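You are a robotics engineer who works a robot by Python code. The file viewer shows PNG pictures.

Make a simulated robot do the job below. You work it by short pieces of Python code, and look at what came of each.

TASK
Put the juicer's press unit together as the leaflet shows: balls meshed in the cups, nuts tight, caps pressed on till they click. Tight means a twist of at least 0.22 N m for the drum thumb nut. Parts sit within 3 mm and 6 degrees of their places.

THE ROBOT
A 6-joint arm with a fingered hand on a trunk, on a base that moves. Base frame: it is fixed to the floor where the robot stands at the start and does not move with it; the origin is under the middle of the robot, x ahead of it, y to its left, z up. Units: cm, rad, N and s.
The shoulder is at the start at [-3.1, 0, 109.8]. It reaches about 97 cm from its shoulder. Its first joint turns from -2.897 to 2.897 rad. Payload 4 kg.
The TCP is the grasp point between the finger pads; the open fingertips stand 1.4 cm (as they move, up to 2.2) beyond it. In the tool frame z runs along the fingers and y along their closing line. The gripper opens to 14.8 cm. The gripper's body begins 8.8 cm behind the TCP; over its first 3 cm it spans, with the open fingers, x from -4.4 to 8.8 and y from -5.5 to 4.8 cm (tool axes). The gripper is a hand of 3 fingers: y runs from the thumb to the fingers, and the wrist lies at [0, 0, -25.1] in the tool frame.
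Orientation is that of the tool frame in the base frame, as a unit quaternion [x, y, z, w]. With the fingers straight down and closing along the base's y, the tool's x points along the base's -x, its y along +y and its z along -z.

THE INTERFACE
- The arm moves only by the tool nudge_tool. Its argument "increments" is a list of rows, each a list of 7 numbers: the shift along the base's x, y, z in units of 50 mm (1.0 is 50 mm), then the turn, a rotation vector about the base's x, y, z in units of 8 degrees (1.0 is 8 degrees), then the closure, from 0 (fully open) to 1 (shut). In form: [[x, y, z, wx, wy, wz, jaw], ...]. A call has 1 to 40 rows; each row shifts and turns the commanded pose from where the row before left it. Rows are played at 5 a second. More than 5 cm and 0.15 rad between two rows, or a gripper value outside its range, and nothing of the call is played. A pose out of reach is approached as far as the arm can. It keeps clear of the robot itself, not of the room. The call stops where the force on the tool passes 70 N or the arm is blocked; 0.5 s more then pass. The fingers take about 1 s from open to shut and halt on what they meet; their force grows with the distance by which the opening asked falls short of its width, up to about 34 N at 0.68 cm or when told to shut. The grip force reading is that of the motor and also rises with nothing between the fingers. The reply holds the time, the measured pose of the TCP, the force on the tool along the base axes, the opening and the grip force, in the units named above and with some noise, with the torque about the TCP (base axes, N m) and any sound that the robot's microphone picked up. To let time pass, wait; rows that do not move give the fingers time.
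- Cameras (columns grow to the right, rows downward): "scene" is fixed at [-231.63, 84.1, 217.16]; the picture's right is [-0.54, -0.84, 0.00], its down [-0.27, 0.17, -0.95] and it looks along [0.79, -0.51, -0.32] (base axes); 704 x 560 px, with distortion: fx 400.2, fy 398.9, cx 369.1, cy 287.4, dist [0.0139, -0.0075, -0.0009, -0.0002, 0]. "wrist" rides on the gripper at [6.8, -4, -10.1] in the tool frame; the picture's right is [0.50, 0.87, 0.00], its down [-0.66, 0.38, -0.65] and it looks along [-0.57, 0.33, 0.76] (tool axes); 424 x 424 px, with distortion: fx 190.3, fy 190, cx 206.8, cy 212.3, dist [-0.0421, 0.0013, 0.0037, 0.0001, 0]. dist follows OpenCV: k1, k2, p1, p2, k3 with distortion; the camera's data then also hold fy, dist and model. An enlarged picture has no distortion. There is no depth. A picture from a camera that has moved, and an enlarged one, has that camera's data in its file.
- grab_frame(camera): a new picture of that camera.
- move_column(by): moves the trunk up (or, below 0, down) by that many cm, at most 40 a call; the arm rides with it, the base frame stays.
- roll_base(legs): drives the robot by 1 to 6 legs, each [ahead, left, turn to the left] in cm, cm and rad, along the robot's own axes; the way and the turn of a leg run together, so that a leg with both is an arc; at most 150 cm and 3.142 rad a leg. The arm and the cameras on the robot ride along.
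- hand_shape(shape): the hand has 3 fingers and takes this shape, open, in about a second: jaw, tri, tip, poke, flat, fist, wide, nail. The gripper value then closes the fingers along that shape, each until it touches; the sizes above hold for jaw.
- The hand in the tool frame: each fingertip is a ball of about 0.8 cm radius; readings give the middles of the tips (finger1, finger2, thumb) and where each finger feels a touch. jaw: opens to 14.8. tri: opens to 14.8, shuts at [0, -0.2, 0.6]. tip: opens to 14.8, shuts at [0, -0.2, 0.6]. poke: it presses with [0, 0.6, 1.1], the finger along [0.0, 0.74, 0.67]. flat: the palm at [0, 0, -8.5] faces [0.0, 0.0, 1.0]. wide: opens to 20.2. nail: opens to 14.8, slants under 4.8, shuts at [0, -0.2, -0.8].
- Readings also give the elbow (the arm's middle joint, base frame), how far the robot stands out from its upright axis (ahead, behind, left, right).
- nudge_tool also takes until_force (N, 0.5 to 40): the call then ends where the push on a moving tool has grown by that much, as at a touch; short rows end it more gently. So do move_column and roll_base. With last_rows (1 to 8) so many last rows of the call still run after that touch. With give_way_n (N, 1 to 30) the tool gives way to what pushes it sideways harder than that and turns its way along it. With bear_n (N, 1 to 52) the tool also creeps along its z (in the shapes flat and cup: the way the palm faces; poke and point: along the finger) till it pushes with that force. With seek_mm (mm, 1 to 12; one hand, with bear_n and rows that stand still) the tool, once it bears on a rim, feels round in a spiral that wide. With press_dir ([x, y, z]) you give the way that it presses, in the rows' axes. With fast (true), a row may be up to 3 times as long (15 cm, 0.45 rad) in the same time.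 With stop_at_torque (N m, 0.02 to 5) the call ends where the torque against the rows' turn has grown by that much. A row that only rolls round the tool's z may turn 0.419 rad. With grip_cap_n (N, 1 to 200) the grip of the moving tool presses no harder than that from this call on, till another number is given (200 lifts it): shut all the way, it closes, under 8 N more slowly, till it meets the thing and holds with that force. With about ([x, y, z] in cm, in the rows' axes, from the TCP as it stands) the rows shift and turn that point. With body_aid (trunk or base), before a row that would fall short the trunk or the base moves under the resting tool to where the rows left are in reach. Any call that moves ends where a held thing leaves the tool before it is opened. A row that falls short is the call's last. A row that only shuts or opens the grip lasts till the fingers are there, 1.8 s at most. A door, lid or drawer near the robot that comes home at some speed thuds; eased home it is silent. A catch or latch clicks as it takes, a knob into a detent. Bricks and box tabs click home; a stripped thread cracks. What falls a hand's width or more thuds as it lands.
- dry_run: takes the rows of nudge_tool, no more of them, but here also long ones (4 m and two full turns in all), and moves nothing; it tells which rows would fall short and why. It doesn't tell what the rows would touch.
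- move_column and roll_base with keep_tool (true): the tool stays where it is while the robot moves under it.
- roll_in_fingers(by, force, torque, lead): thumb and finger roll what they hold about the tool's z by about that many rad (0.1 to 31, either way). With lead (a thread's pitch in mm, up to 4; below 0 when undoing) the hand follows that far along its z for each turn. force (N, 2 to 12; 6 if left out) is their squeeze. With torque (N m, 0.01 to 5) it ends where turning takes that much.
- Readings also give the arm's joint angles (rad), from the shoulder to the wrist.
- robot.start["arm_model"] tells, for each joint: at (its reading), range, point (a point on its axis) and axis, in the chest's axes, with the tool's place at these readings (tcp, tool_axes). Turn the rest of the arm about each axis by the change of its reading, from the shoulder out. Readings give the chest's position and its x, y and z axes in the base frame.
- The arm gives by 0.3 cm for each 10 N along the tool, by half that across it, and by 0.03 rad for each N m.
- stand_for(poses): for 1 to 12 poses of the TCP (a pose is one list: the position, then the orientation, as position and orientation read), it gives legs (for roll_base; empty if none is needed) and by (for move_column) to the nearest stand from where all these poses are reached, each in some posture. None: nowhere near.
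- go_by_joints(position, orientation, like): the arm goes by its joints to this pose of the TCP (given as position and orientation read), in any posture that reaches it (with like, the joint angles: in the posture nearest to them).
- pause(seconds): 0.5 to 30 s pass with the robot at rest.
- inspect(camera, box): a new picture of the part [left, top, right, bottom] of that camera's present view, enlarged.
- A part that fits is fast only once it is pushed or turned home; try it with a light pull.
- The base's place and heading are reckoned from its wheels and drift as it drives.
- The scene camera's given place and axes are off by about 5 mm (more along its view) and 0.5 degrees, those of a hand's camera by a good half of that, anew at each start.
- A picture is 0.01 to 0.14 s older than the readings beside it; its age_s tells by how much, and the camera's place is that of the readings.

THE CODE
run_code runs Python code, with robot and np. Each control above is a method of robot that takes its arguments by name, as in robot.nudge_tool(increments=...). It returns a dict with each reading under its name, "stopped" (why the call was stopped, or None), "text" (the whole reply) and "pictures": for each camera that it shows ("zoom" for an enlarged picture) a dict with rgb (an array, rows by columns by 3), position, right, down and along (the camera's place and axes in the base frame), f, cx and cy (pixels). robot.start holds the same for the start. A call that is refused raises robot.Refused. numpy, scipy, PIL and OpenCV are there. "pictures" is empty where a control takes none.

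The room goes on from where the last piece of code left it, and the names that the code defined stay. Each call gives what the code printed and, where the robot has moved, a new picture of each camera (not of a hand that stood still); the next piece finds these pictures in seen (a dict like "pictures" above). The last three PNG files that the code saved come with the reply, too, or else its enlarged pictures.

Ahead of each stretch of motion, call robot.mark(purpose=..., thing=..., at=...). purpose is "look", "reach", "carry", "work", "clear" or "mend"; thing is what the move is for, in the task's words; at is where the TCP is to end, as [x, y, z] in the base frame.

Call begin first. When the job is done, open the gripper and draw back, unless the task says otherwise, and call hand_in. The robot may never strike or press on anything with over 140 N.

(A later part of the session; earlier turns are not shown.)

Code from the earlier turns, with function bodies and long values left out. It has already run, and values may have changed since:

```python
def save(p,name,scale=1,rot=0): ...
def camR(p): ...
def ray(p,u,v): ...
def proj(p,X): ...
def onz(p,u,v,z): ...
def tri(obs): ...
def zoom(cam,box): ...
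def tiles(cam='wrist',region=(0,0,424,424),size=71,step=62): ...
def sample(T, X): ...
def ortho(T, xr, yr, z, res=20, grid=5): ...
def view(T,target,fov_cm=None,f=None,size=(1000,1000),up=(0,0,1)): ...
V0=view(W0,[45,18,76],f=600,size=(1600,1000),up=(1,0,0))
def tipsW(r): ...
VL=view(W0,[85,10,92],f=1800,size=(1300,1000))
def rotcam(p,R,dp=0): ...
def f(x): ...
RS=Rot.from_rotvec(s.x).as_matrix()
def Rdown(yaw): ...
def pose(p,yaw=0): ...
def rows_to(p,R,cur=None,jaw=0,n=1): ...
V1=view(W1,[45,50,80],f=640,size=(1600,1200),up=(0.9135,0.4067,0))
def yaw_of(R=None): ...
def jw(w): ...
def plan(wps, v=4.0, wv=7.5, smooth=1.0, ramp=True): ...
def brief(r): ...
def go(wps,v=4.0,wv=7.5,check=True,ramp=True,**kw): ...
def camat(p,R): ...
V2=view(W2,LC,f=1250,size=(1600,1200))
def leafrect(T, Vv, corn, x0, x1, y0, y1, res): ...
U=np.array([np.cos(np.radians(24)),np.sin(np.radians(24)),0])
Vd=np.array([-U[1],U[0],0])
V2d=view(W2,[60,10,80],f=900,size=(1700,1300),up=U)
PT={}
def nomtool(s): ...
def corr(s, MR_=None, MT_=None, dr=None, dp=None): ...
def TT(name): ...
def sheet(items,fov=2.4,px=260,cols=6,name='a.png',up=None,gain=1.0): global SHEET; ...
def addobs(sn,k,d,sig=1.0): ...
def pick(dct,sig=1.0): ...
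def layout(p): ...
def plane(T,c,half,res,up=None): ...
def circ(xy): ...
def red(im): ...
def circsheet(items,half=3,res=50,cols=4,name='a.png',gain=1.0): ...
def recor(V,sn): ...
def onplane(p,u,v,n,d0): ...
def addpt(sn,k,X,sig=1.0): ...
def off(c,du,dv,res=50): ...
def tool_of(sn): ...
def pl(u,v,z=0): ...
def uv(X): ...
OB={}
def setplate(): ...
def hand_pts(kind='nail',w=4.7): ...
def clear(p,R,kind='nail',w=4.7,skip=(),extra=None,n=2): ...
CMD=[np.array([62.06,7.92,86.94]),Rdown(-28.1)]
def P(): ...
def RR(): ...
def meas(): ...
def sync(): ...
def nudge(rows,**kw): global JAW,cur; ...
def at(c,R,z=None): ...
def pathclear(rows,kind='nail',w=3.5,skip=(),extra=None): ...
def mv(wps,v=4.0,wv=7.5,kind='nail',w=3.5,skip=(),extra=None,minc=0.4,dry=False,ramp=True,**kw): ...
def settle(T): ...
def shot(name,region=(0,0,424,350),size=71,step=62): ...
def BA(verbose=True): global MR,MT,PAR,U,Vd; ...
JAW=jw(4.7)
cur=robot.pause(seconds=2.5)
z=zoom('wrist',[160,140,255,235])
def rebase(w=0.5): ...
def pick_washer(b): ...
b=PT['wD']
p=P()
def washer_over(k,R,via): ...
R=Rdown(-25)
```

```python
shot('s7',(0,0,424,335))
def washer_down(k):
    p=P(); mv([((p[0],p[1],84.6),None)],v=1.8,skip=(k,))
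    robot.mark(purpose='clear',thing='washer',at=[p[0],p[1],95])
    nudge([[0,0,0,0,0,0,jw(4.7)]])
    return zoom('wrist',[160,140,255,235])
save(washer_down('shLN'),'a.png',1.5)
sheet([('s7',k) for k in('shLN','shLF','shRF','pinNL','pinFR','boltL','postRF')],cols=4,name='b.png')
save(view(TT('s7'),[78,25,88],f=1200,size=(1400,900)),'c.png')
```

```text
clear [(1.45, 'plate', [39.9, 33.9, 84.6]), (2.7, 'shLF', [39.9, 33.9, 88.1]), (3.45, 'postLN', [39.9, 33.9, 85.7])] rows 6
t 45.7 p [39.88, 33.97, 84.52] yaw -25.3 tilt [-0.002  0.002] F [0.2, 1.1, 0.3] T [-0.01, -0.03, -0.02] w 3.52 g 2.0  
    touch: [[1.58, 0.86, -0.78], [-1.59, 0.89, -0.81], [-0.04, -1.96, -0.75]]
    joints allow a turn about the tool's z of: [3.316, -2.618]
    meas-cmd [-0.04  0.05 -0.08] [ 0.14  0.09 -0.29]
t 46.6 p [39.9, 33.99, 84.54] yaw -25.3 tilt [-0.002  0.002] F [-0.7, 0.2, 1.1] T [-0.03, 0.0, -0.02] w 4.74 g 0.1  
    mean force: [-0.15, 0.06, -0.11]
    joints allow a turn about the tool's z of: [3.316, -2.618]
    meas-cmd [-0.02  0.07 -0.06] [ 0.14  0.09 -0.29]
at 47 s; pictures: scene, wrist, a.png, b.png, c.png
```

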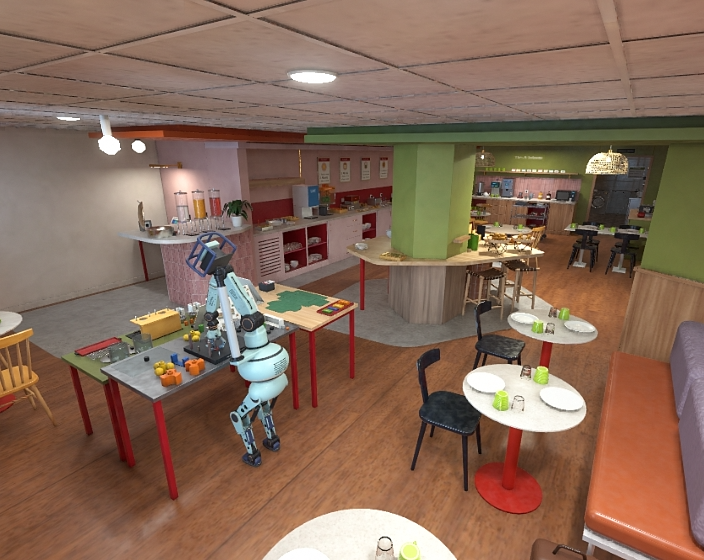

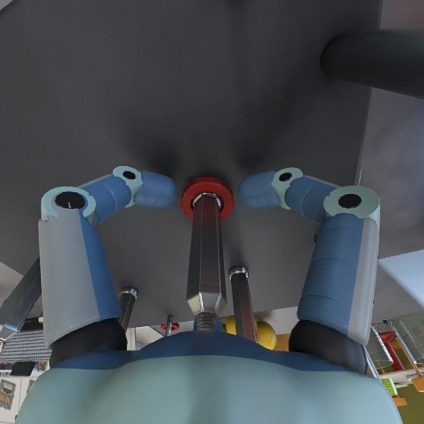

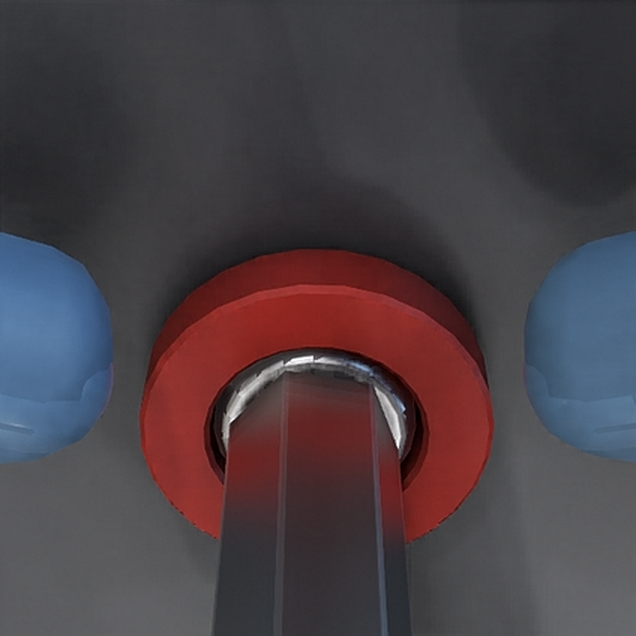

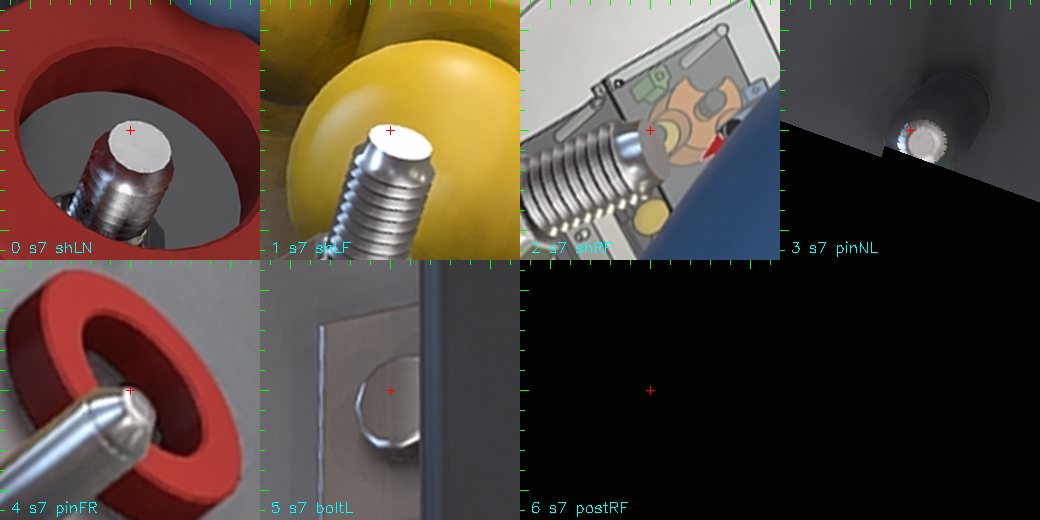

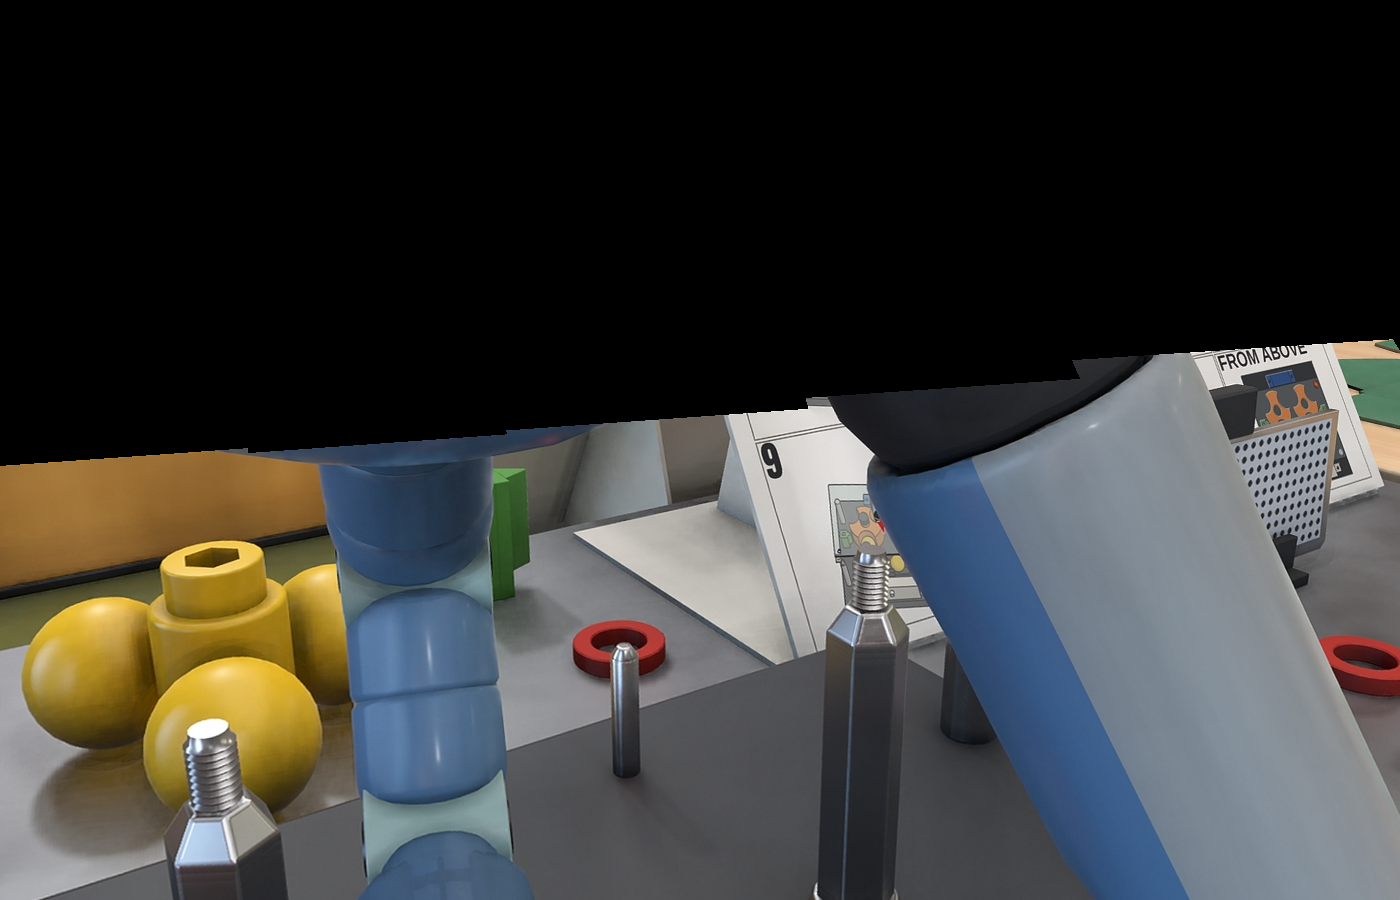

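```python
pick({0:(140,146),1:(401,142),2:(656,152),3:(922,142),4:(138,406)})
BA(False)
b=PT['wC']; R=Rdown(-70); del OB['wC']; p=P()
robot.mark(purpose='reach',thing='washer',at=[b[0],b[1],80.0])
mv([((p[0],p[1],94.0),None),((43,30,96),Rdown(-32)),((63,5.5,96),R),((b[0]-1,b[1]+0.5,89),R),((b[0],b[1],84),R),((b[0],b[1],81.0),R)],v=4,w=4.7,skip=('shLN',))
pick_washer(b)
save(zoom('wrist',[172,172,243,243]),'b.png',1.5)
```

```text
MR deg [ 0.29 -0.1   0.23] [0.05 0.06 0.12] MT [ 0.415 -0.066 -0.115] [0.07  0.061 0.069] rms 0.021 worst [(0.048, ('s0', 'postLF')), (0.051, ('s0', 'pinFL')), (0.067, ('s0', 'postRF'))]
x0,y0,th 47.277 29.717 23.58 [0.071 0.068 0.002]
clear [(1.55, 'sieve', [69.7, -0.2, 82.2]), (2.43, 'plate', [39.9, 33.9, 85.6]), (2.51, 'shLF', [39.9, 33.9, 85.6])] rows 18
t 50.7 p [69.69, -0.26, 80.92] yaw -70.0 tilt [-0.     0.003] F [0.1, 0.6, -0.8] T [0.01, -0.01, 0.01] w 4.74 g 0.1  
    joints allow a turn about the tool's z of: [3.665, -2.269]
    meas-cmd [ 0.   -0.01 -0.08] [ 0.16  0.03 -0.05]
t 52.2 p [69.82, -0.21, 80.05] yaw -70.0 tilt [0.004 0.002] F [-0.3, -0.1, 0.0] T [-0.01, -0.03, 0.02] w 4.79 g 0.0 STOP stopped in row 5: the force on the tool changed by as much as was asked; the commanded pose now lies on the row's line, as far along as the tool got
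    touch: [-, [-2.37, 1.35, 0.0], -]
    joints allow a turn about the tool's z of: [3.665, -2.269]
    stopped in row 5: the force on the tool changed by as much as was asked; the commanded pose now lies on the row's line, as far along as the tool got
t 54.1 p [69.75, -0.23, 79.93] yaw -70.0 tilt [0.004 0.002] F [-0.9, 0.6, 2.9] T [-0.01, 0.04, 0.02] w 3.57 g 2.2  
    mean force: [0.21, 0.07, 2.58]
    touch: [[1.63, 0.96, -0.54], [-1.78, 0.89, -0.55], [0.07, -2.21, -0.59]]
    joints allow a turn about the tool's z of: [3.665, -2.269]
[[2.14, 1.19, -0.92], [-2.17, 1.23, -0.9], [0.03, -2.55, -0.92]]
at 54 s; pictures: scene, wrist, b.png
```

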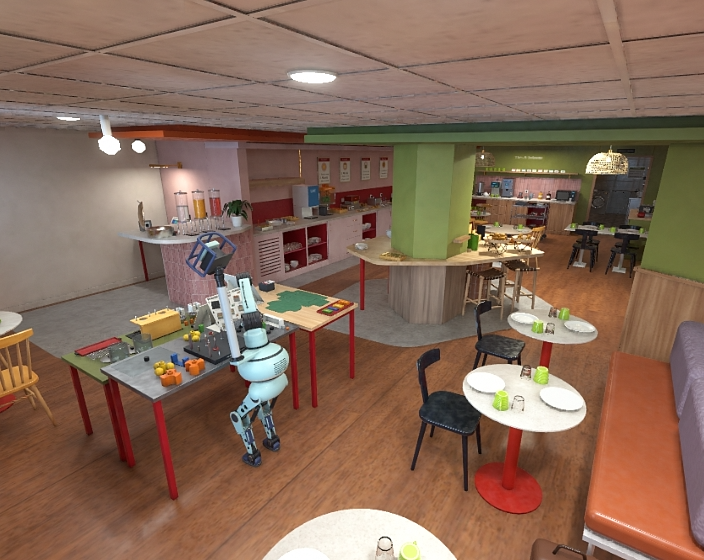

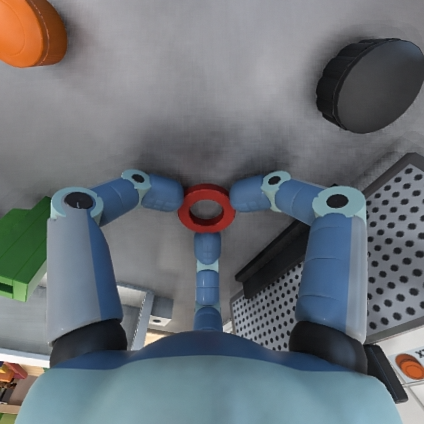

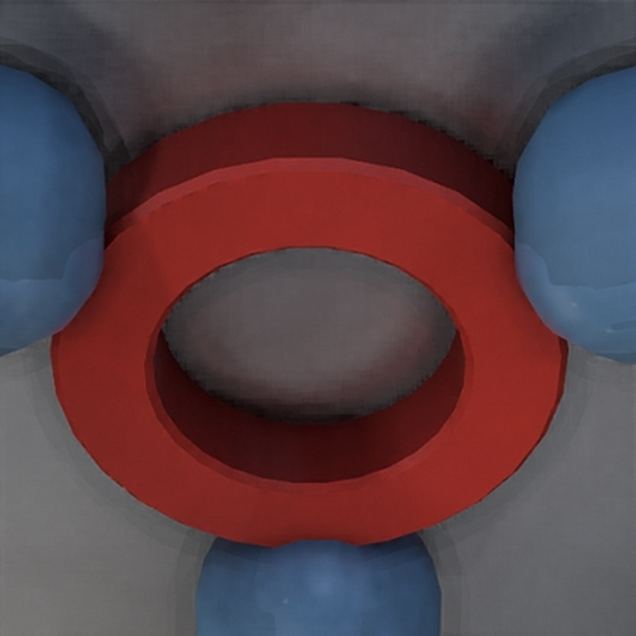

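```python
R=Rdown(-60)
washer_over('shRF',R,[((68.3,0.5,89),None),((63,6,96),Rdown(-68)),((54.5,20,96),R)])
shot('s8',(0,0,424,335))
sheet([('s8',k) for k in('shRF','shLF','shRN','shLN','pinFR','pinFL','sqR','postRF')],cols=4,name='b.png')
```

```text
[(1.65, 'sieve', [69.7, -0.2, 81.4]), (2.08, 'postRF', [54.7, 25.5, 92.3]), (3.18, 'green2', [69.7, -0.2, 81.4])]
t 58.5 p [54.73, 25.58, 92.26] yaw -60.2 tilt [-0.006  0.001] F [-0.3, -1.3, 0.7] T [-0.03, 0.02, 0.01] w 3.54 g 1.8  
    touch: [[1.54, 0.92, -0.95], [-1.62, 0.82, -0.91], [0.04, -1.91, -0.8]]
    joints allow a turn about the tool's z of: [3.142, -2.618]
    meas-cmd [ 0.05  0.06 -0.04] [ 0.07  0.36 -0.16]
at 59 s; pictures: scene, wrist, a.png, b.png
```

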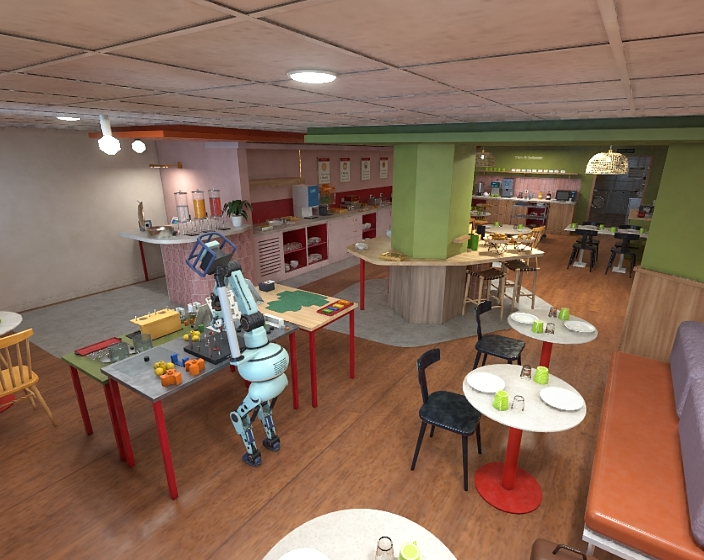

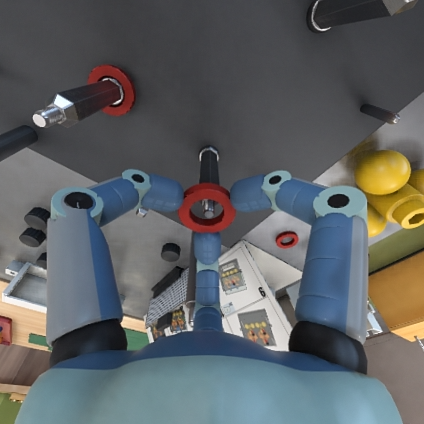

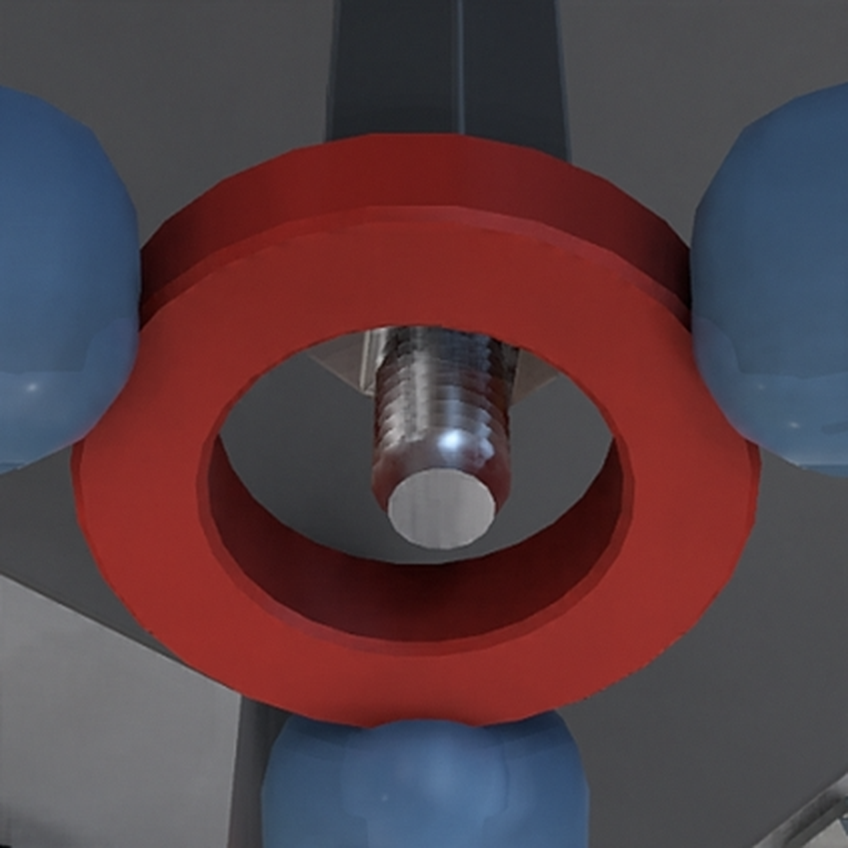

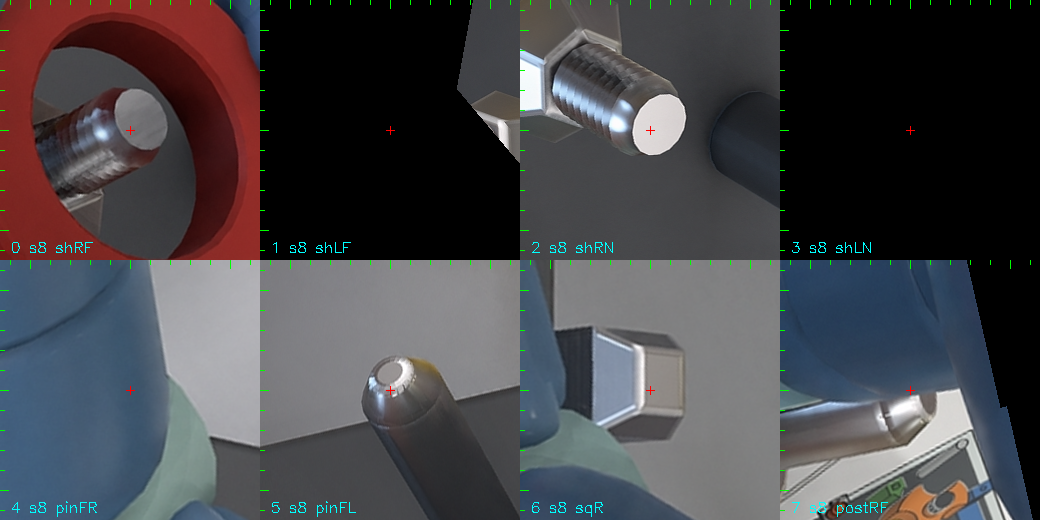

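```python
pick({0:(141,119),2:(659,124),5:(389,373),6:(662,377)})
BA(False); print(tool_of('s8')[0],P(),PT['shRF'])
p=P()+[0.13,0.07,0]
mv([((p[0],p[1],91.4),None),((p[0],p[1],84.6),None)],v=1.8,skip=('shRF',))
robot.mark(purpose='clear',thing='washer',at=[p[0],p[1],95])
nudge([[0,0,0,0,0,0,jw(4.7)]])
save(zoom('wrist',[160,140,255,235]),'a.png',1.2)
# leaflet edge
V8=view(TT('s8'),[76,24,85],f=1500,size=(1200,900)); save(V8,'b.png')
V5=view(TT('s5'),[76,24,85],f=1000,size=(1200,900)); save(V5,'c.png')
```

```text
MR deg [ 0.31 -0.09  0.33] [0.05 0.05 0.11] MT [ 0.363 -0.086 -0.096] [0.061 0.055 0.067] rms 0.02 worst [(0.048, ('s0', 'postLF')), (0.052, ('s0', 'pinFL')), (0.067, ('s0', 'postRF'))]
x0,y0,th 47.331 29.678 23.48 [0.061 0.06  0.002]
[54.60117348 25.44919303 92.14918974] [54.67924683 25.51806217 92.3       ] [54.72335115 25.46785887 92.90486619]
clear [(1.45, 'plate', [54.8, 25.6, 84.6]), (2.02, 'postRF', [54.8, 25.6, 91.5]), (2.2, 'shRN', [54.8, 25.6, 88.1])] rows 6
t 60.1 p [54.71, 25.49, 84.43] yaw -60.1 tilt [-0.007  0.004] F [0.1, 0.5, 0.3] T [-0.02, -0.01, -0.04] w 3.56 g 1.4  
    touch: [[1.43, 0.84, -0.82], [-1.58, 0.81, -0.83], [-0.03, -1.94, -0.8]]
    joints allow a turn about the tool's z of: [3.316, -2.618]
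    meas-cmd [-0.1  -0.1  -0.17] [ 0.23  0.4  -0.1 ]
t 60.9 p [54.7, 25.48, 84.45] yaw -60.2 tilt [-0.006  0.001] F [0.0, -0.8, -0.2] T [0.01, 0.03, -0.02] w 4.77 g 0.0  
    mean force: [-0.3, -0.16, 0.08]
    joints allow a turn about the tool's z of: [3.316, -2.618]
    meas-cmd [-0.11 -0.11 -0.15] [ 0.07  0.36 -0.16]
at 61 s; pictures: scene, wrist, a.png, b.png, c.png
```

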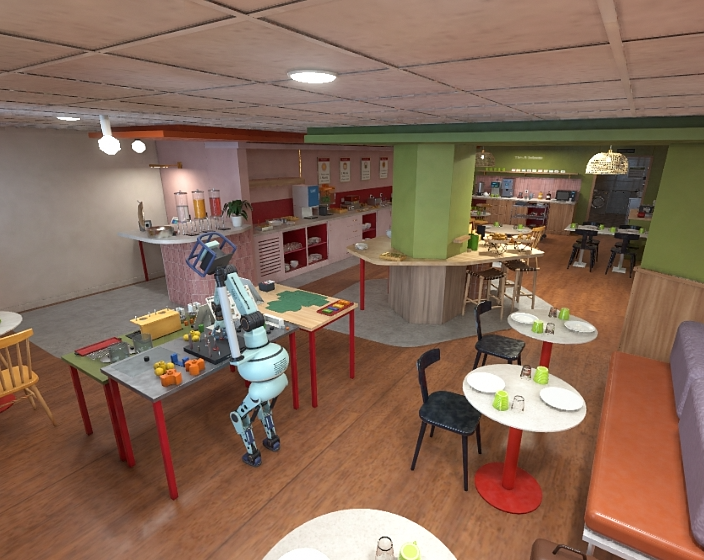

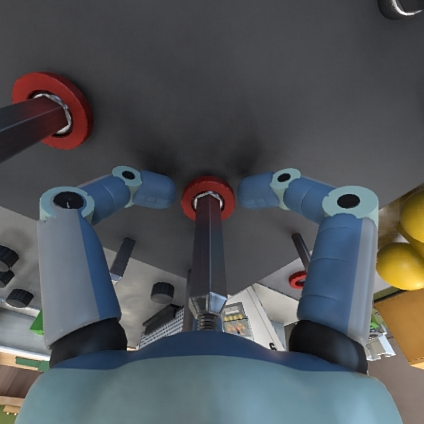

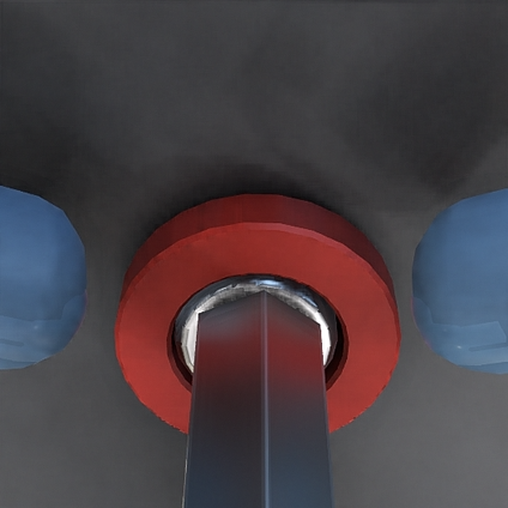

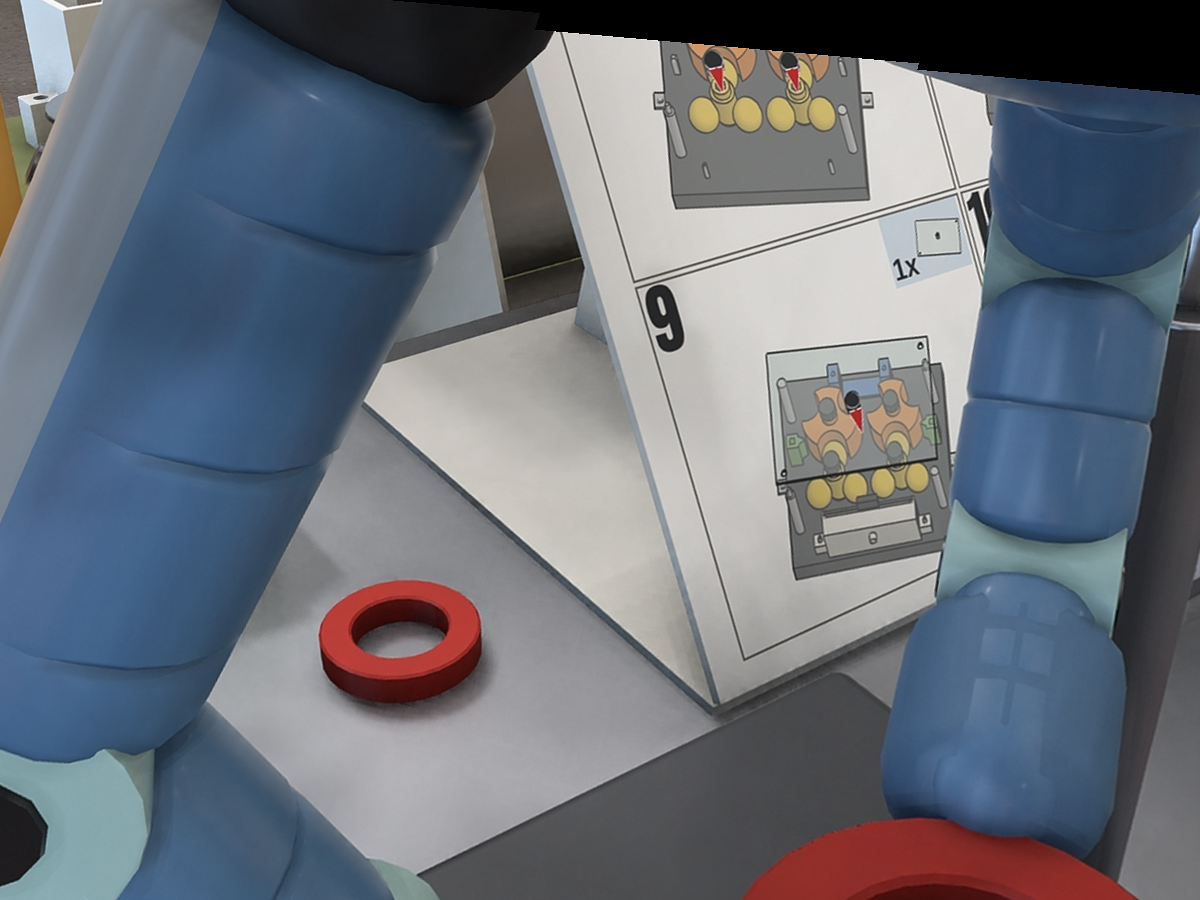

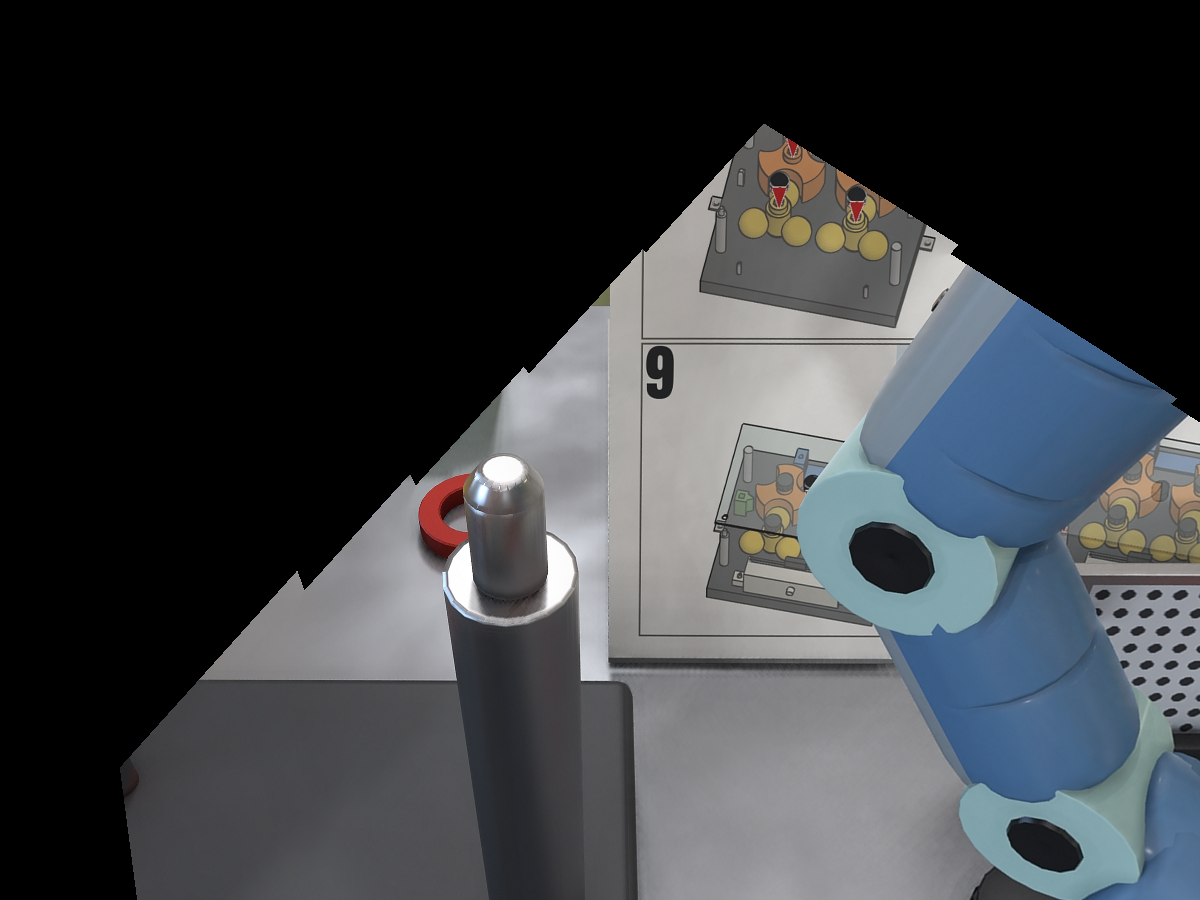

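```python
V2c=recor(V2d,'s2'); V2L=recor(V2,'s2'); VLc=recor(VL,'s0')
def uvz(X): return np.r_[uv(X),X[2]].round(2)
for nm,ob in [('p9TL',[(V8,636,286),(V5,642,343),(V2c,752,156)]),('p9BL',[(V8,744,659),(V5,639,636),(V2c,753,328)]),('BL',[(V8,718,705),(V5,609,659),(V2c,738,340)]),('TL',[(V2L,102,321),(VLc,125,157)]),('wA',[(V8,400,627),(V2c,650,223)])]:
    X,e=tri(ob); print(nm,X.round(2),uvz(X),np.round(e,2))
print('wA',PT['wA'],uvz(PT['wA']))
V1c=recor(V1,'s1');V0c=recor(V0,'s0')
for nm,ob in [('green1 hole',[(V2L,108,832),(VLc,30,678)]),('yel1 hole',[(V1c,1002,301),(V8c:=view(TT('s7'),[78,25,88],f=1200,size=(1400,900)),213,556)])]:
    X,e=tri(ob); print(nm,X.round(2),uvz(X),np.round(e,2))
S1=[rotcam(p,RS) for p in tiles('scene',(190,250,270,370),size=90,step=70)]
save(view(S1,P()+[0,0,14],f=6000,size=(900,1100)),'a.png')
```

```text
p9TL [76.76 23.04 88.63] [ 24.35 -17.81  88.63] [0.01 0.02 0.01]
p9BL [72.94 21.33 81.03] [ 20.16 -17.86  81.03] [0.03 0.05 0.05]
BL [72.38 22.02 80.24] [ 19.92 -17.    80.24] [0.01 0.08 0.08]
TL [ 86.15  28.09 106.42] [ 34.98 -16.92 106.42] [0.03 0.03]
wA [76.21 28.82 80.6 ] [ 26.14 -12.29  80.6 ] [0.06 0.06]
wA [76.13357586 28.82817373 80.69897104] [ 26.08 -12.26  80.7 ]
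green1 hole [83.81 34.4  85.54] [ 35.33 -10.21  85.54] [0.09 0.09]
yel1 hole [71.02 42.81 87.36] [26.96  2.61 87.36] [0.1 0.1]
at 61 s; pictures: a.png
```

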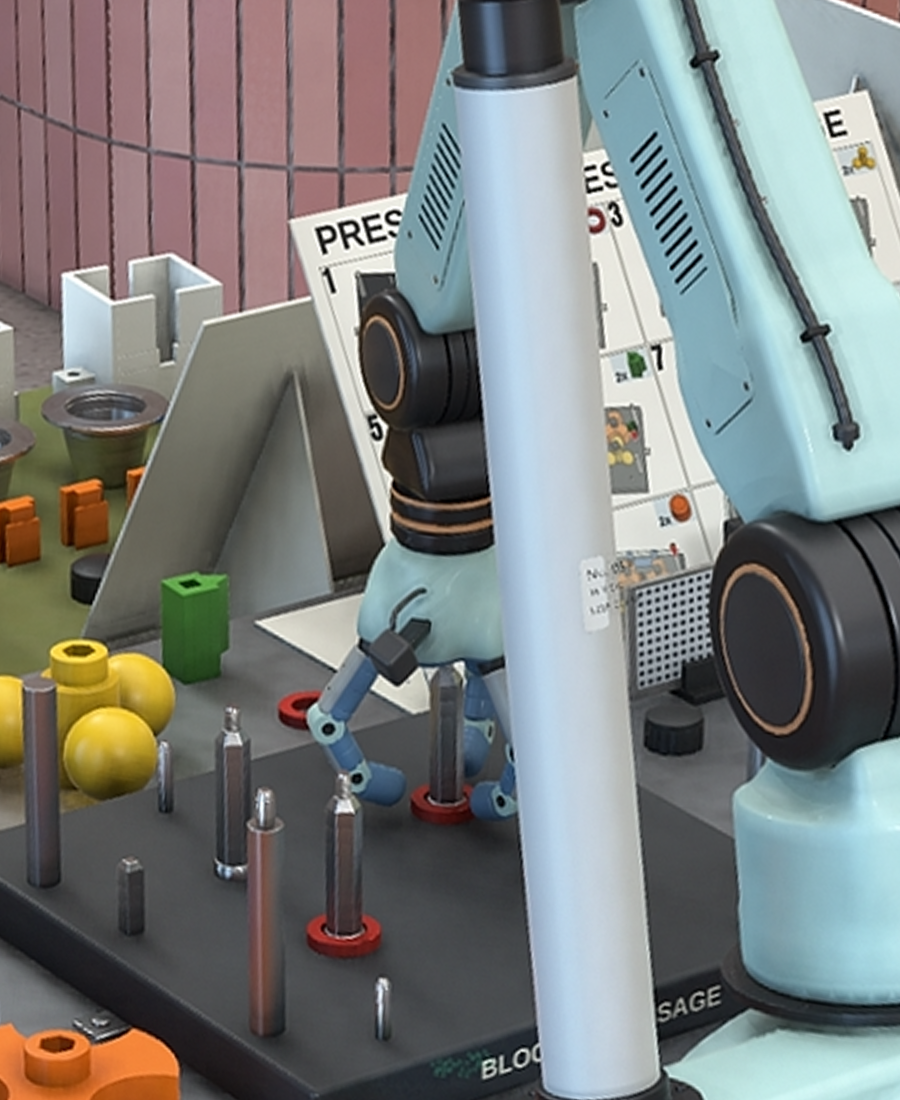

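```python
def clear(p,R,kind='nail',w=4.7,skip=(),extra=None,n=2):
    H=hand_pts(kind,w)
    if extra is not None: H=np.vstack([H,extra])
    X=np.array(p)+R.apply(H[:,:3]); out=[]
    for k,o in OB.items():
        if k in skip: continue
        if len(o)==4: dh=np.hypot(X[:,0]-o[0],X[:,1]-o[1])-o[2]
        else:
            c,s=np.cos(o[2]),np.sin(o[2]); dx=X[:,0]-o[0];dy=X[:,1]-o[1]
            a=np.abs(c*dx+s*dy)-o[3]; b=np.abs(-s*dx+c*dy)-o[4]; dh=np.hypot(np.maximum(a,0),np.maximum(b,0))+np.minimum(np.maximum(a,b),0)
        dz=X[:,2]-o[-1]
        d=np.hypot(np.maximum(dh,0),np.maximum(dz,0))+np.minimum(np.maximum(dh,dz),0)-H[:,3]; out.append((round(float(d.min()),2),k))
    if 'leaf' not in skip:
        D=X-pl(19.9,-17,80.2); e=(15.1*U+np.array([0,0,26.2]))/30.24
        a=np.clip(D@e,0,30.3); b=np.clip(-D@Vd,0,42.2)
        d=np.linalg.norm(D-a[:,None]*e+b[:,None]*Vd,axis=1)-H[:,3]; out.append((round(float(d.min()),2),'leaf'))
    return sorted(out)[:n]
del OB['yel1']; OB['yel1']=(71.02,42.81,2.3,87.4)
for i,a in enumerate((180,60,-60)):
    c=pl(26.96+4.7*np.cos(np.radians(a)),2.61+4.7*np.sin(np.radians(a))); OB['yel1b%d'%i]=(c[0],c[1],2.5,85.3)
OB['green1']=(83.8,34.4,2.0,85.6)
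CMD[0]=CMD[0]+[-0.1,-0.1,-0.15]
b=pl(26.11,-12.28,80.7); R=Rdown(-36.5); OB.pop('wA',None); p=P()
g=b+0.3*Vd; h=b+2.0*Vd
print(clear([g[0],g[1],80],R,n=4))
robot.mark(purpose='reach',thing='washer',at=[g[0],g[1],80.0])
mv([((p[0],p[1],94.0),None),((58,28.5,96),Rdown(-53)),((70,31,94),R),((h[0],h[1],87),R),((h[0],h[1],83),R),((*(b+1.2*Vd)[:2],81.8),R)],v=4,w=4.7,skip=('shRF',))
shot('s9',(0,0,424,424))
V9=view(TT('s9'),pl(26,-15,84),f=500,size=(1300,1100)); save(V9,'a.png')
circsheet([('s9',b,(1.15,1.9))],cols=1,half=4,res=80,name='b.png')
```

```text
[(0.2, 'leaf'), (1.65, 'yel1b2'), (3.04, 'plate'), (3.05, 'green1')]
clear [(1.06, 'leaf', [75.7, 29.9, 81.8]), (1.29, 'yel1b2', [75.4, 30.5, 82.8]), (1.78, 'postRF', [54.7, 25.5, 85.4])] rows 12
t 63.8 p [75.68, 29.84, 81.72] yaw -36.6 tilt [-0.005 -0.003] F [-0.3, -0.2, 0.0] T [-0.03, -0.01, -0.04] w 4.77 g 0.1  
    joints allow a turn about the tool's z of: [3.665, -2.269]
    meas-cmd [-0.01 -0.08 -0.08] [-0.15  0.29 -0.12]
at 64 s; pictures: scene, wrist, a.png, b.png
```

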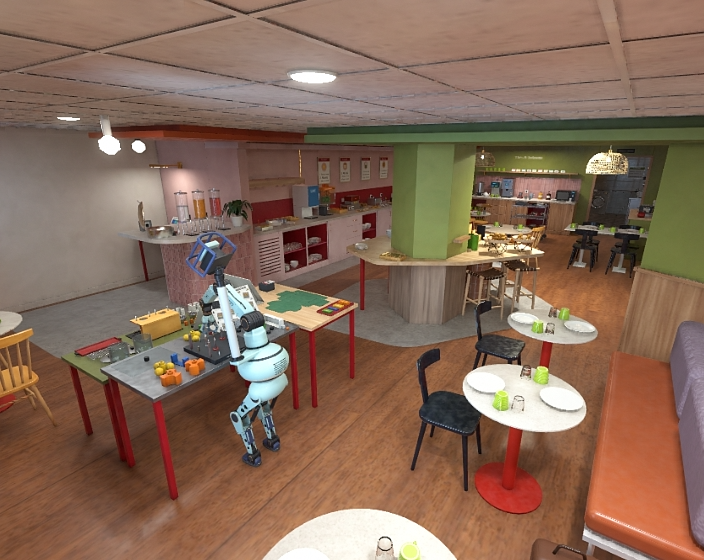

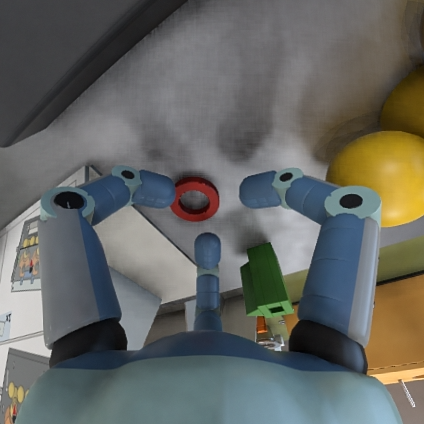

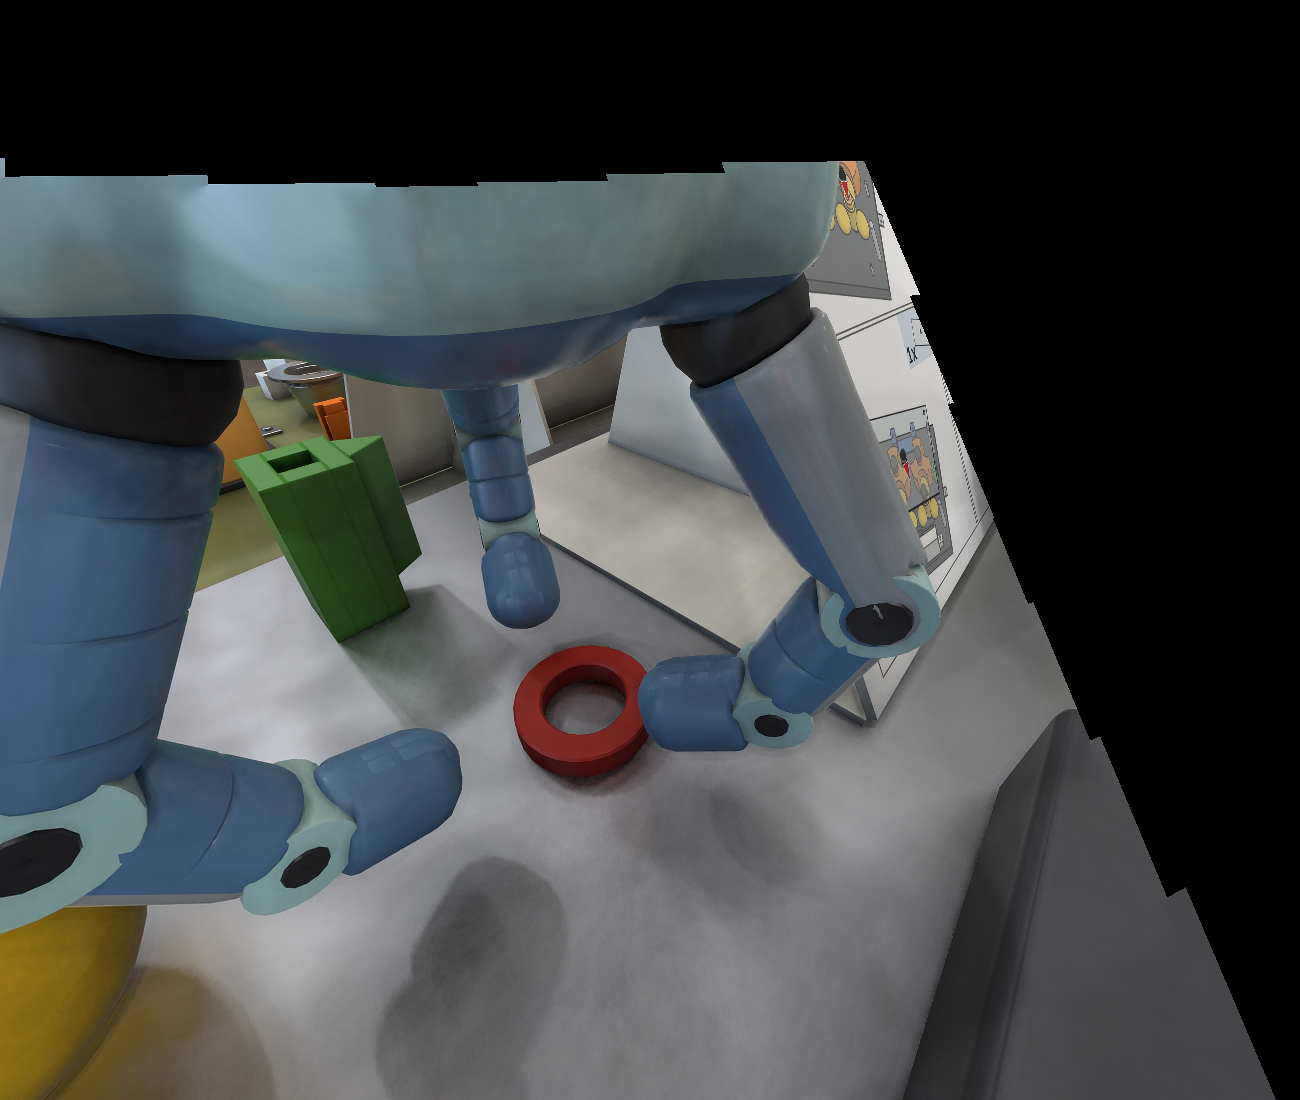

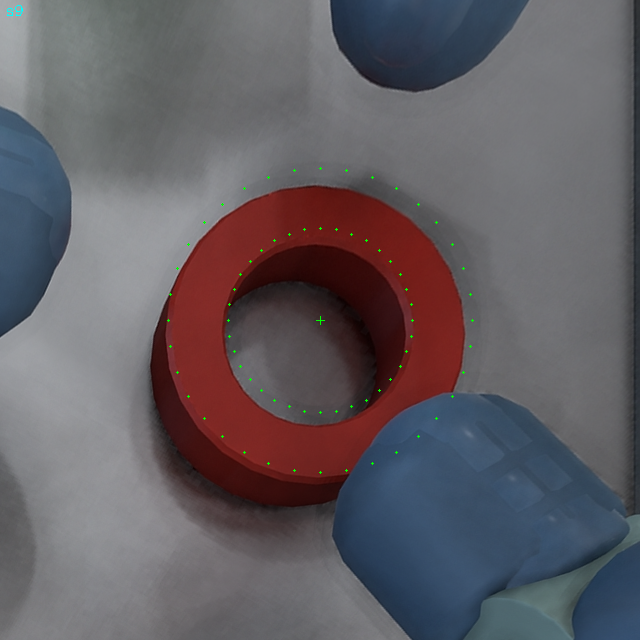

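```python
bw=off(b,-6,13,80); t9=tool_of('s9')[0]; d=bw+0.3*Vd-t9; print(t9,d)
rows=[[d[0]/10,d[1]/10,-0.35/5,0,0,0,JAW]]*2+[[0,0,-0.3/5,0,0,0,JAW]]*6
nudge(rows,until_force=3)
assert cur['stopped'] and cur['position'][2]<80.3
p=meas()[0]
nudge([[0,0,0,0,0,0,1.0]]*2,grip_cap_n=2,bear_n=2); print(cur['fingertips'])
CMD[0]=np.array([*((p[:2]+meas()[0][:2]+2*(b+0.3*Vd)[:2])/4),79.95]); CMD[1]=Rdown(-36.5)
save(zoom('wrist',[172,172,243,243]),'a.png',2)
```

```text
[75.70028627 29.86423686 81.56270481] [ 0.17270402 -0.76507901 -0.86270481]
t 65.9 p [75.96, 29.19, 79.98] yaw -36.6 tilt [-0.003 -0.003] F [-0.9, -0.4, 1.4] T [-0.01, -0.02, 0.0] w 4.77 g 0.0 STOP stopped in row 8: the force on the tool changed by as much as was asked; the commanded pose now lies on the row's line, as far along as the tool got
    touch: [[2.37, 1.44, 0.05], [-2.26, 1.58, -0.06], -]
    joints allow a turn about the tool's z of: [3.665, -2.269]
    stopped in row 8: the force on the tool changed by as much as was asked; the commanded pose now lies on the row's line, as far along as the tool got
t 67.2 p [76.0, 29.19, 79.93] yaw -36.6 tilt [-0.003 -0.003] F [0.3, -0.1, 1.9] T [0.01, -0.01, -0.01] w 3.49 g 2.3  
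    mean force: [0.05, 0.24, 2.33]
    touch: [[1.39, 0.79, -0.8], [-1.65, 1.0, -0.54], [-0.01, -1.97, -0.79]]
    joints allow a turn about the tool's z of: [3.665, -2.269]
[[1.98, 1.11, -0.73], [-2.17, 1.34, -0.78], [0.03, -2.72, -0.72]]
at 67 s; pictures: scene, wrist, a.png
```

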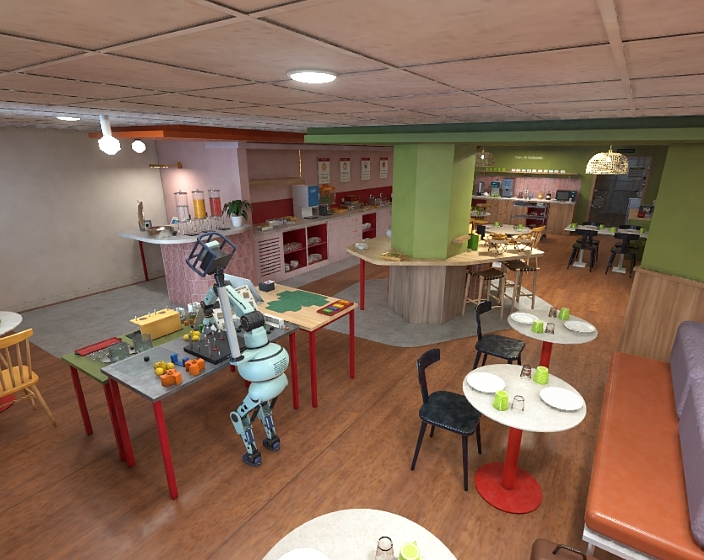

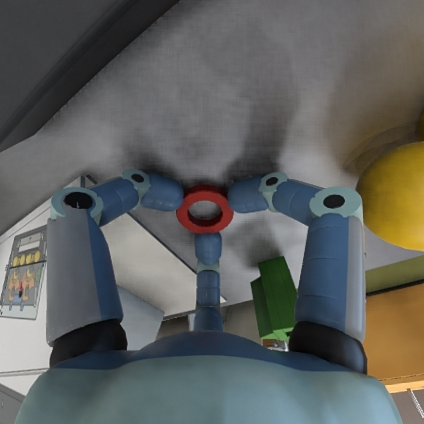

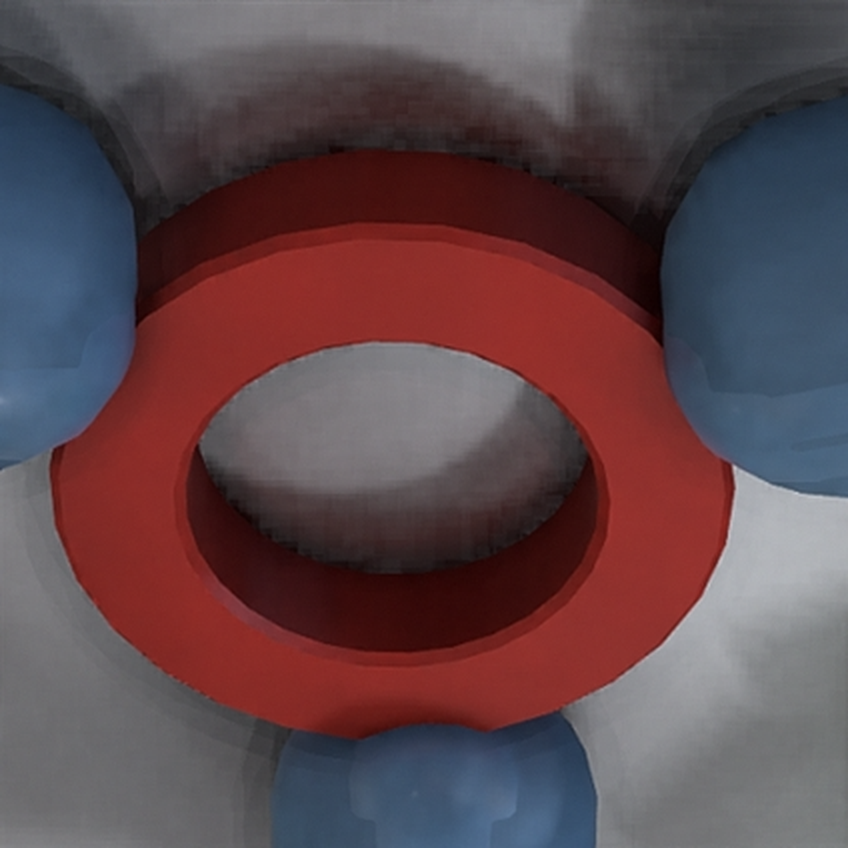

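```python
R=Rdown(-40); s=PT['shLF']-R.apply([-0.15,-0.14,0]); p=P()
robot.mark(purpose='carry',thing='washer',at=[s[0],s[1],84.5])
d0=0.25*Vd+[0,0,0.8]; rows=[[*(d0/5),0,0,0,1.0]]; CMD[0]=p+d0
r2=plan([(pl(25.8,-10.8,83),None),(pl(23,-8,91),None),(pl(15,-1.5,95),R),(pl(7,5.2,95.3),R),((s[0],s[1],94.3),R),((s[0],s[1],92.3),R)],v=2.5,wv=6); print(pathclear(r2,skip=('shLF',))[:3]); CMD[0]=p
assert robot.dry_run(increments=rows+r2)['text'].startswith('every')
nudge(rows+r2,grip_cap_n=1.5)
save(zoom('wrist',[172,172,243,243]),'a.png',2)
```

```text
[(0.66, 'leaf', [75.8, 29.5, 81.3]), (1.62, 'yel1b2', [75.8, 29.5, 81.3]), (2.79, 'green1', [75.8, 29.5, 81.3])]
t 71.3 p [49.0, 38.36, 92.35] yaw -39.9 tilt [-0.002  0.001] F [-0.2, -0.2, 0.9] T [0.0, 0.02, 0.02] w 3.41 g 1.5  
    touch: [[1.38, 0.81, -0.81], [-1.59, 0.91, -0.8], [-0.04, -1.99, -0.78]]
    joints allow a turn about the tool's z of: [3.142, -2.793]
    meas-cmd [-0.27  0.2   0.05] [0.04 0.11 0.12]
at 71 s; pictures: scene, wrist, a.png
```

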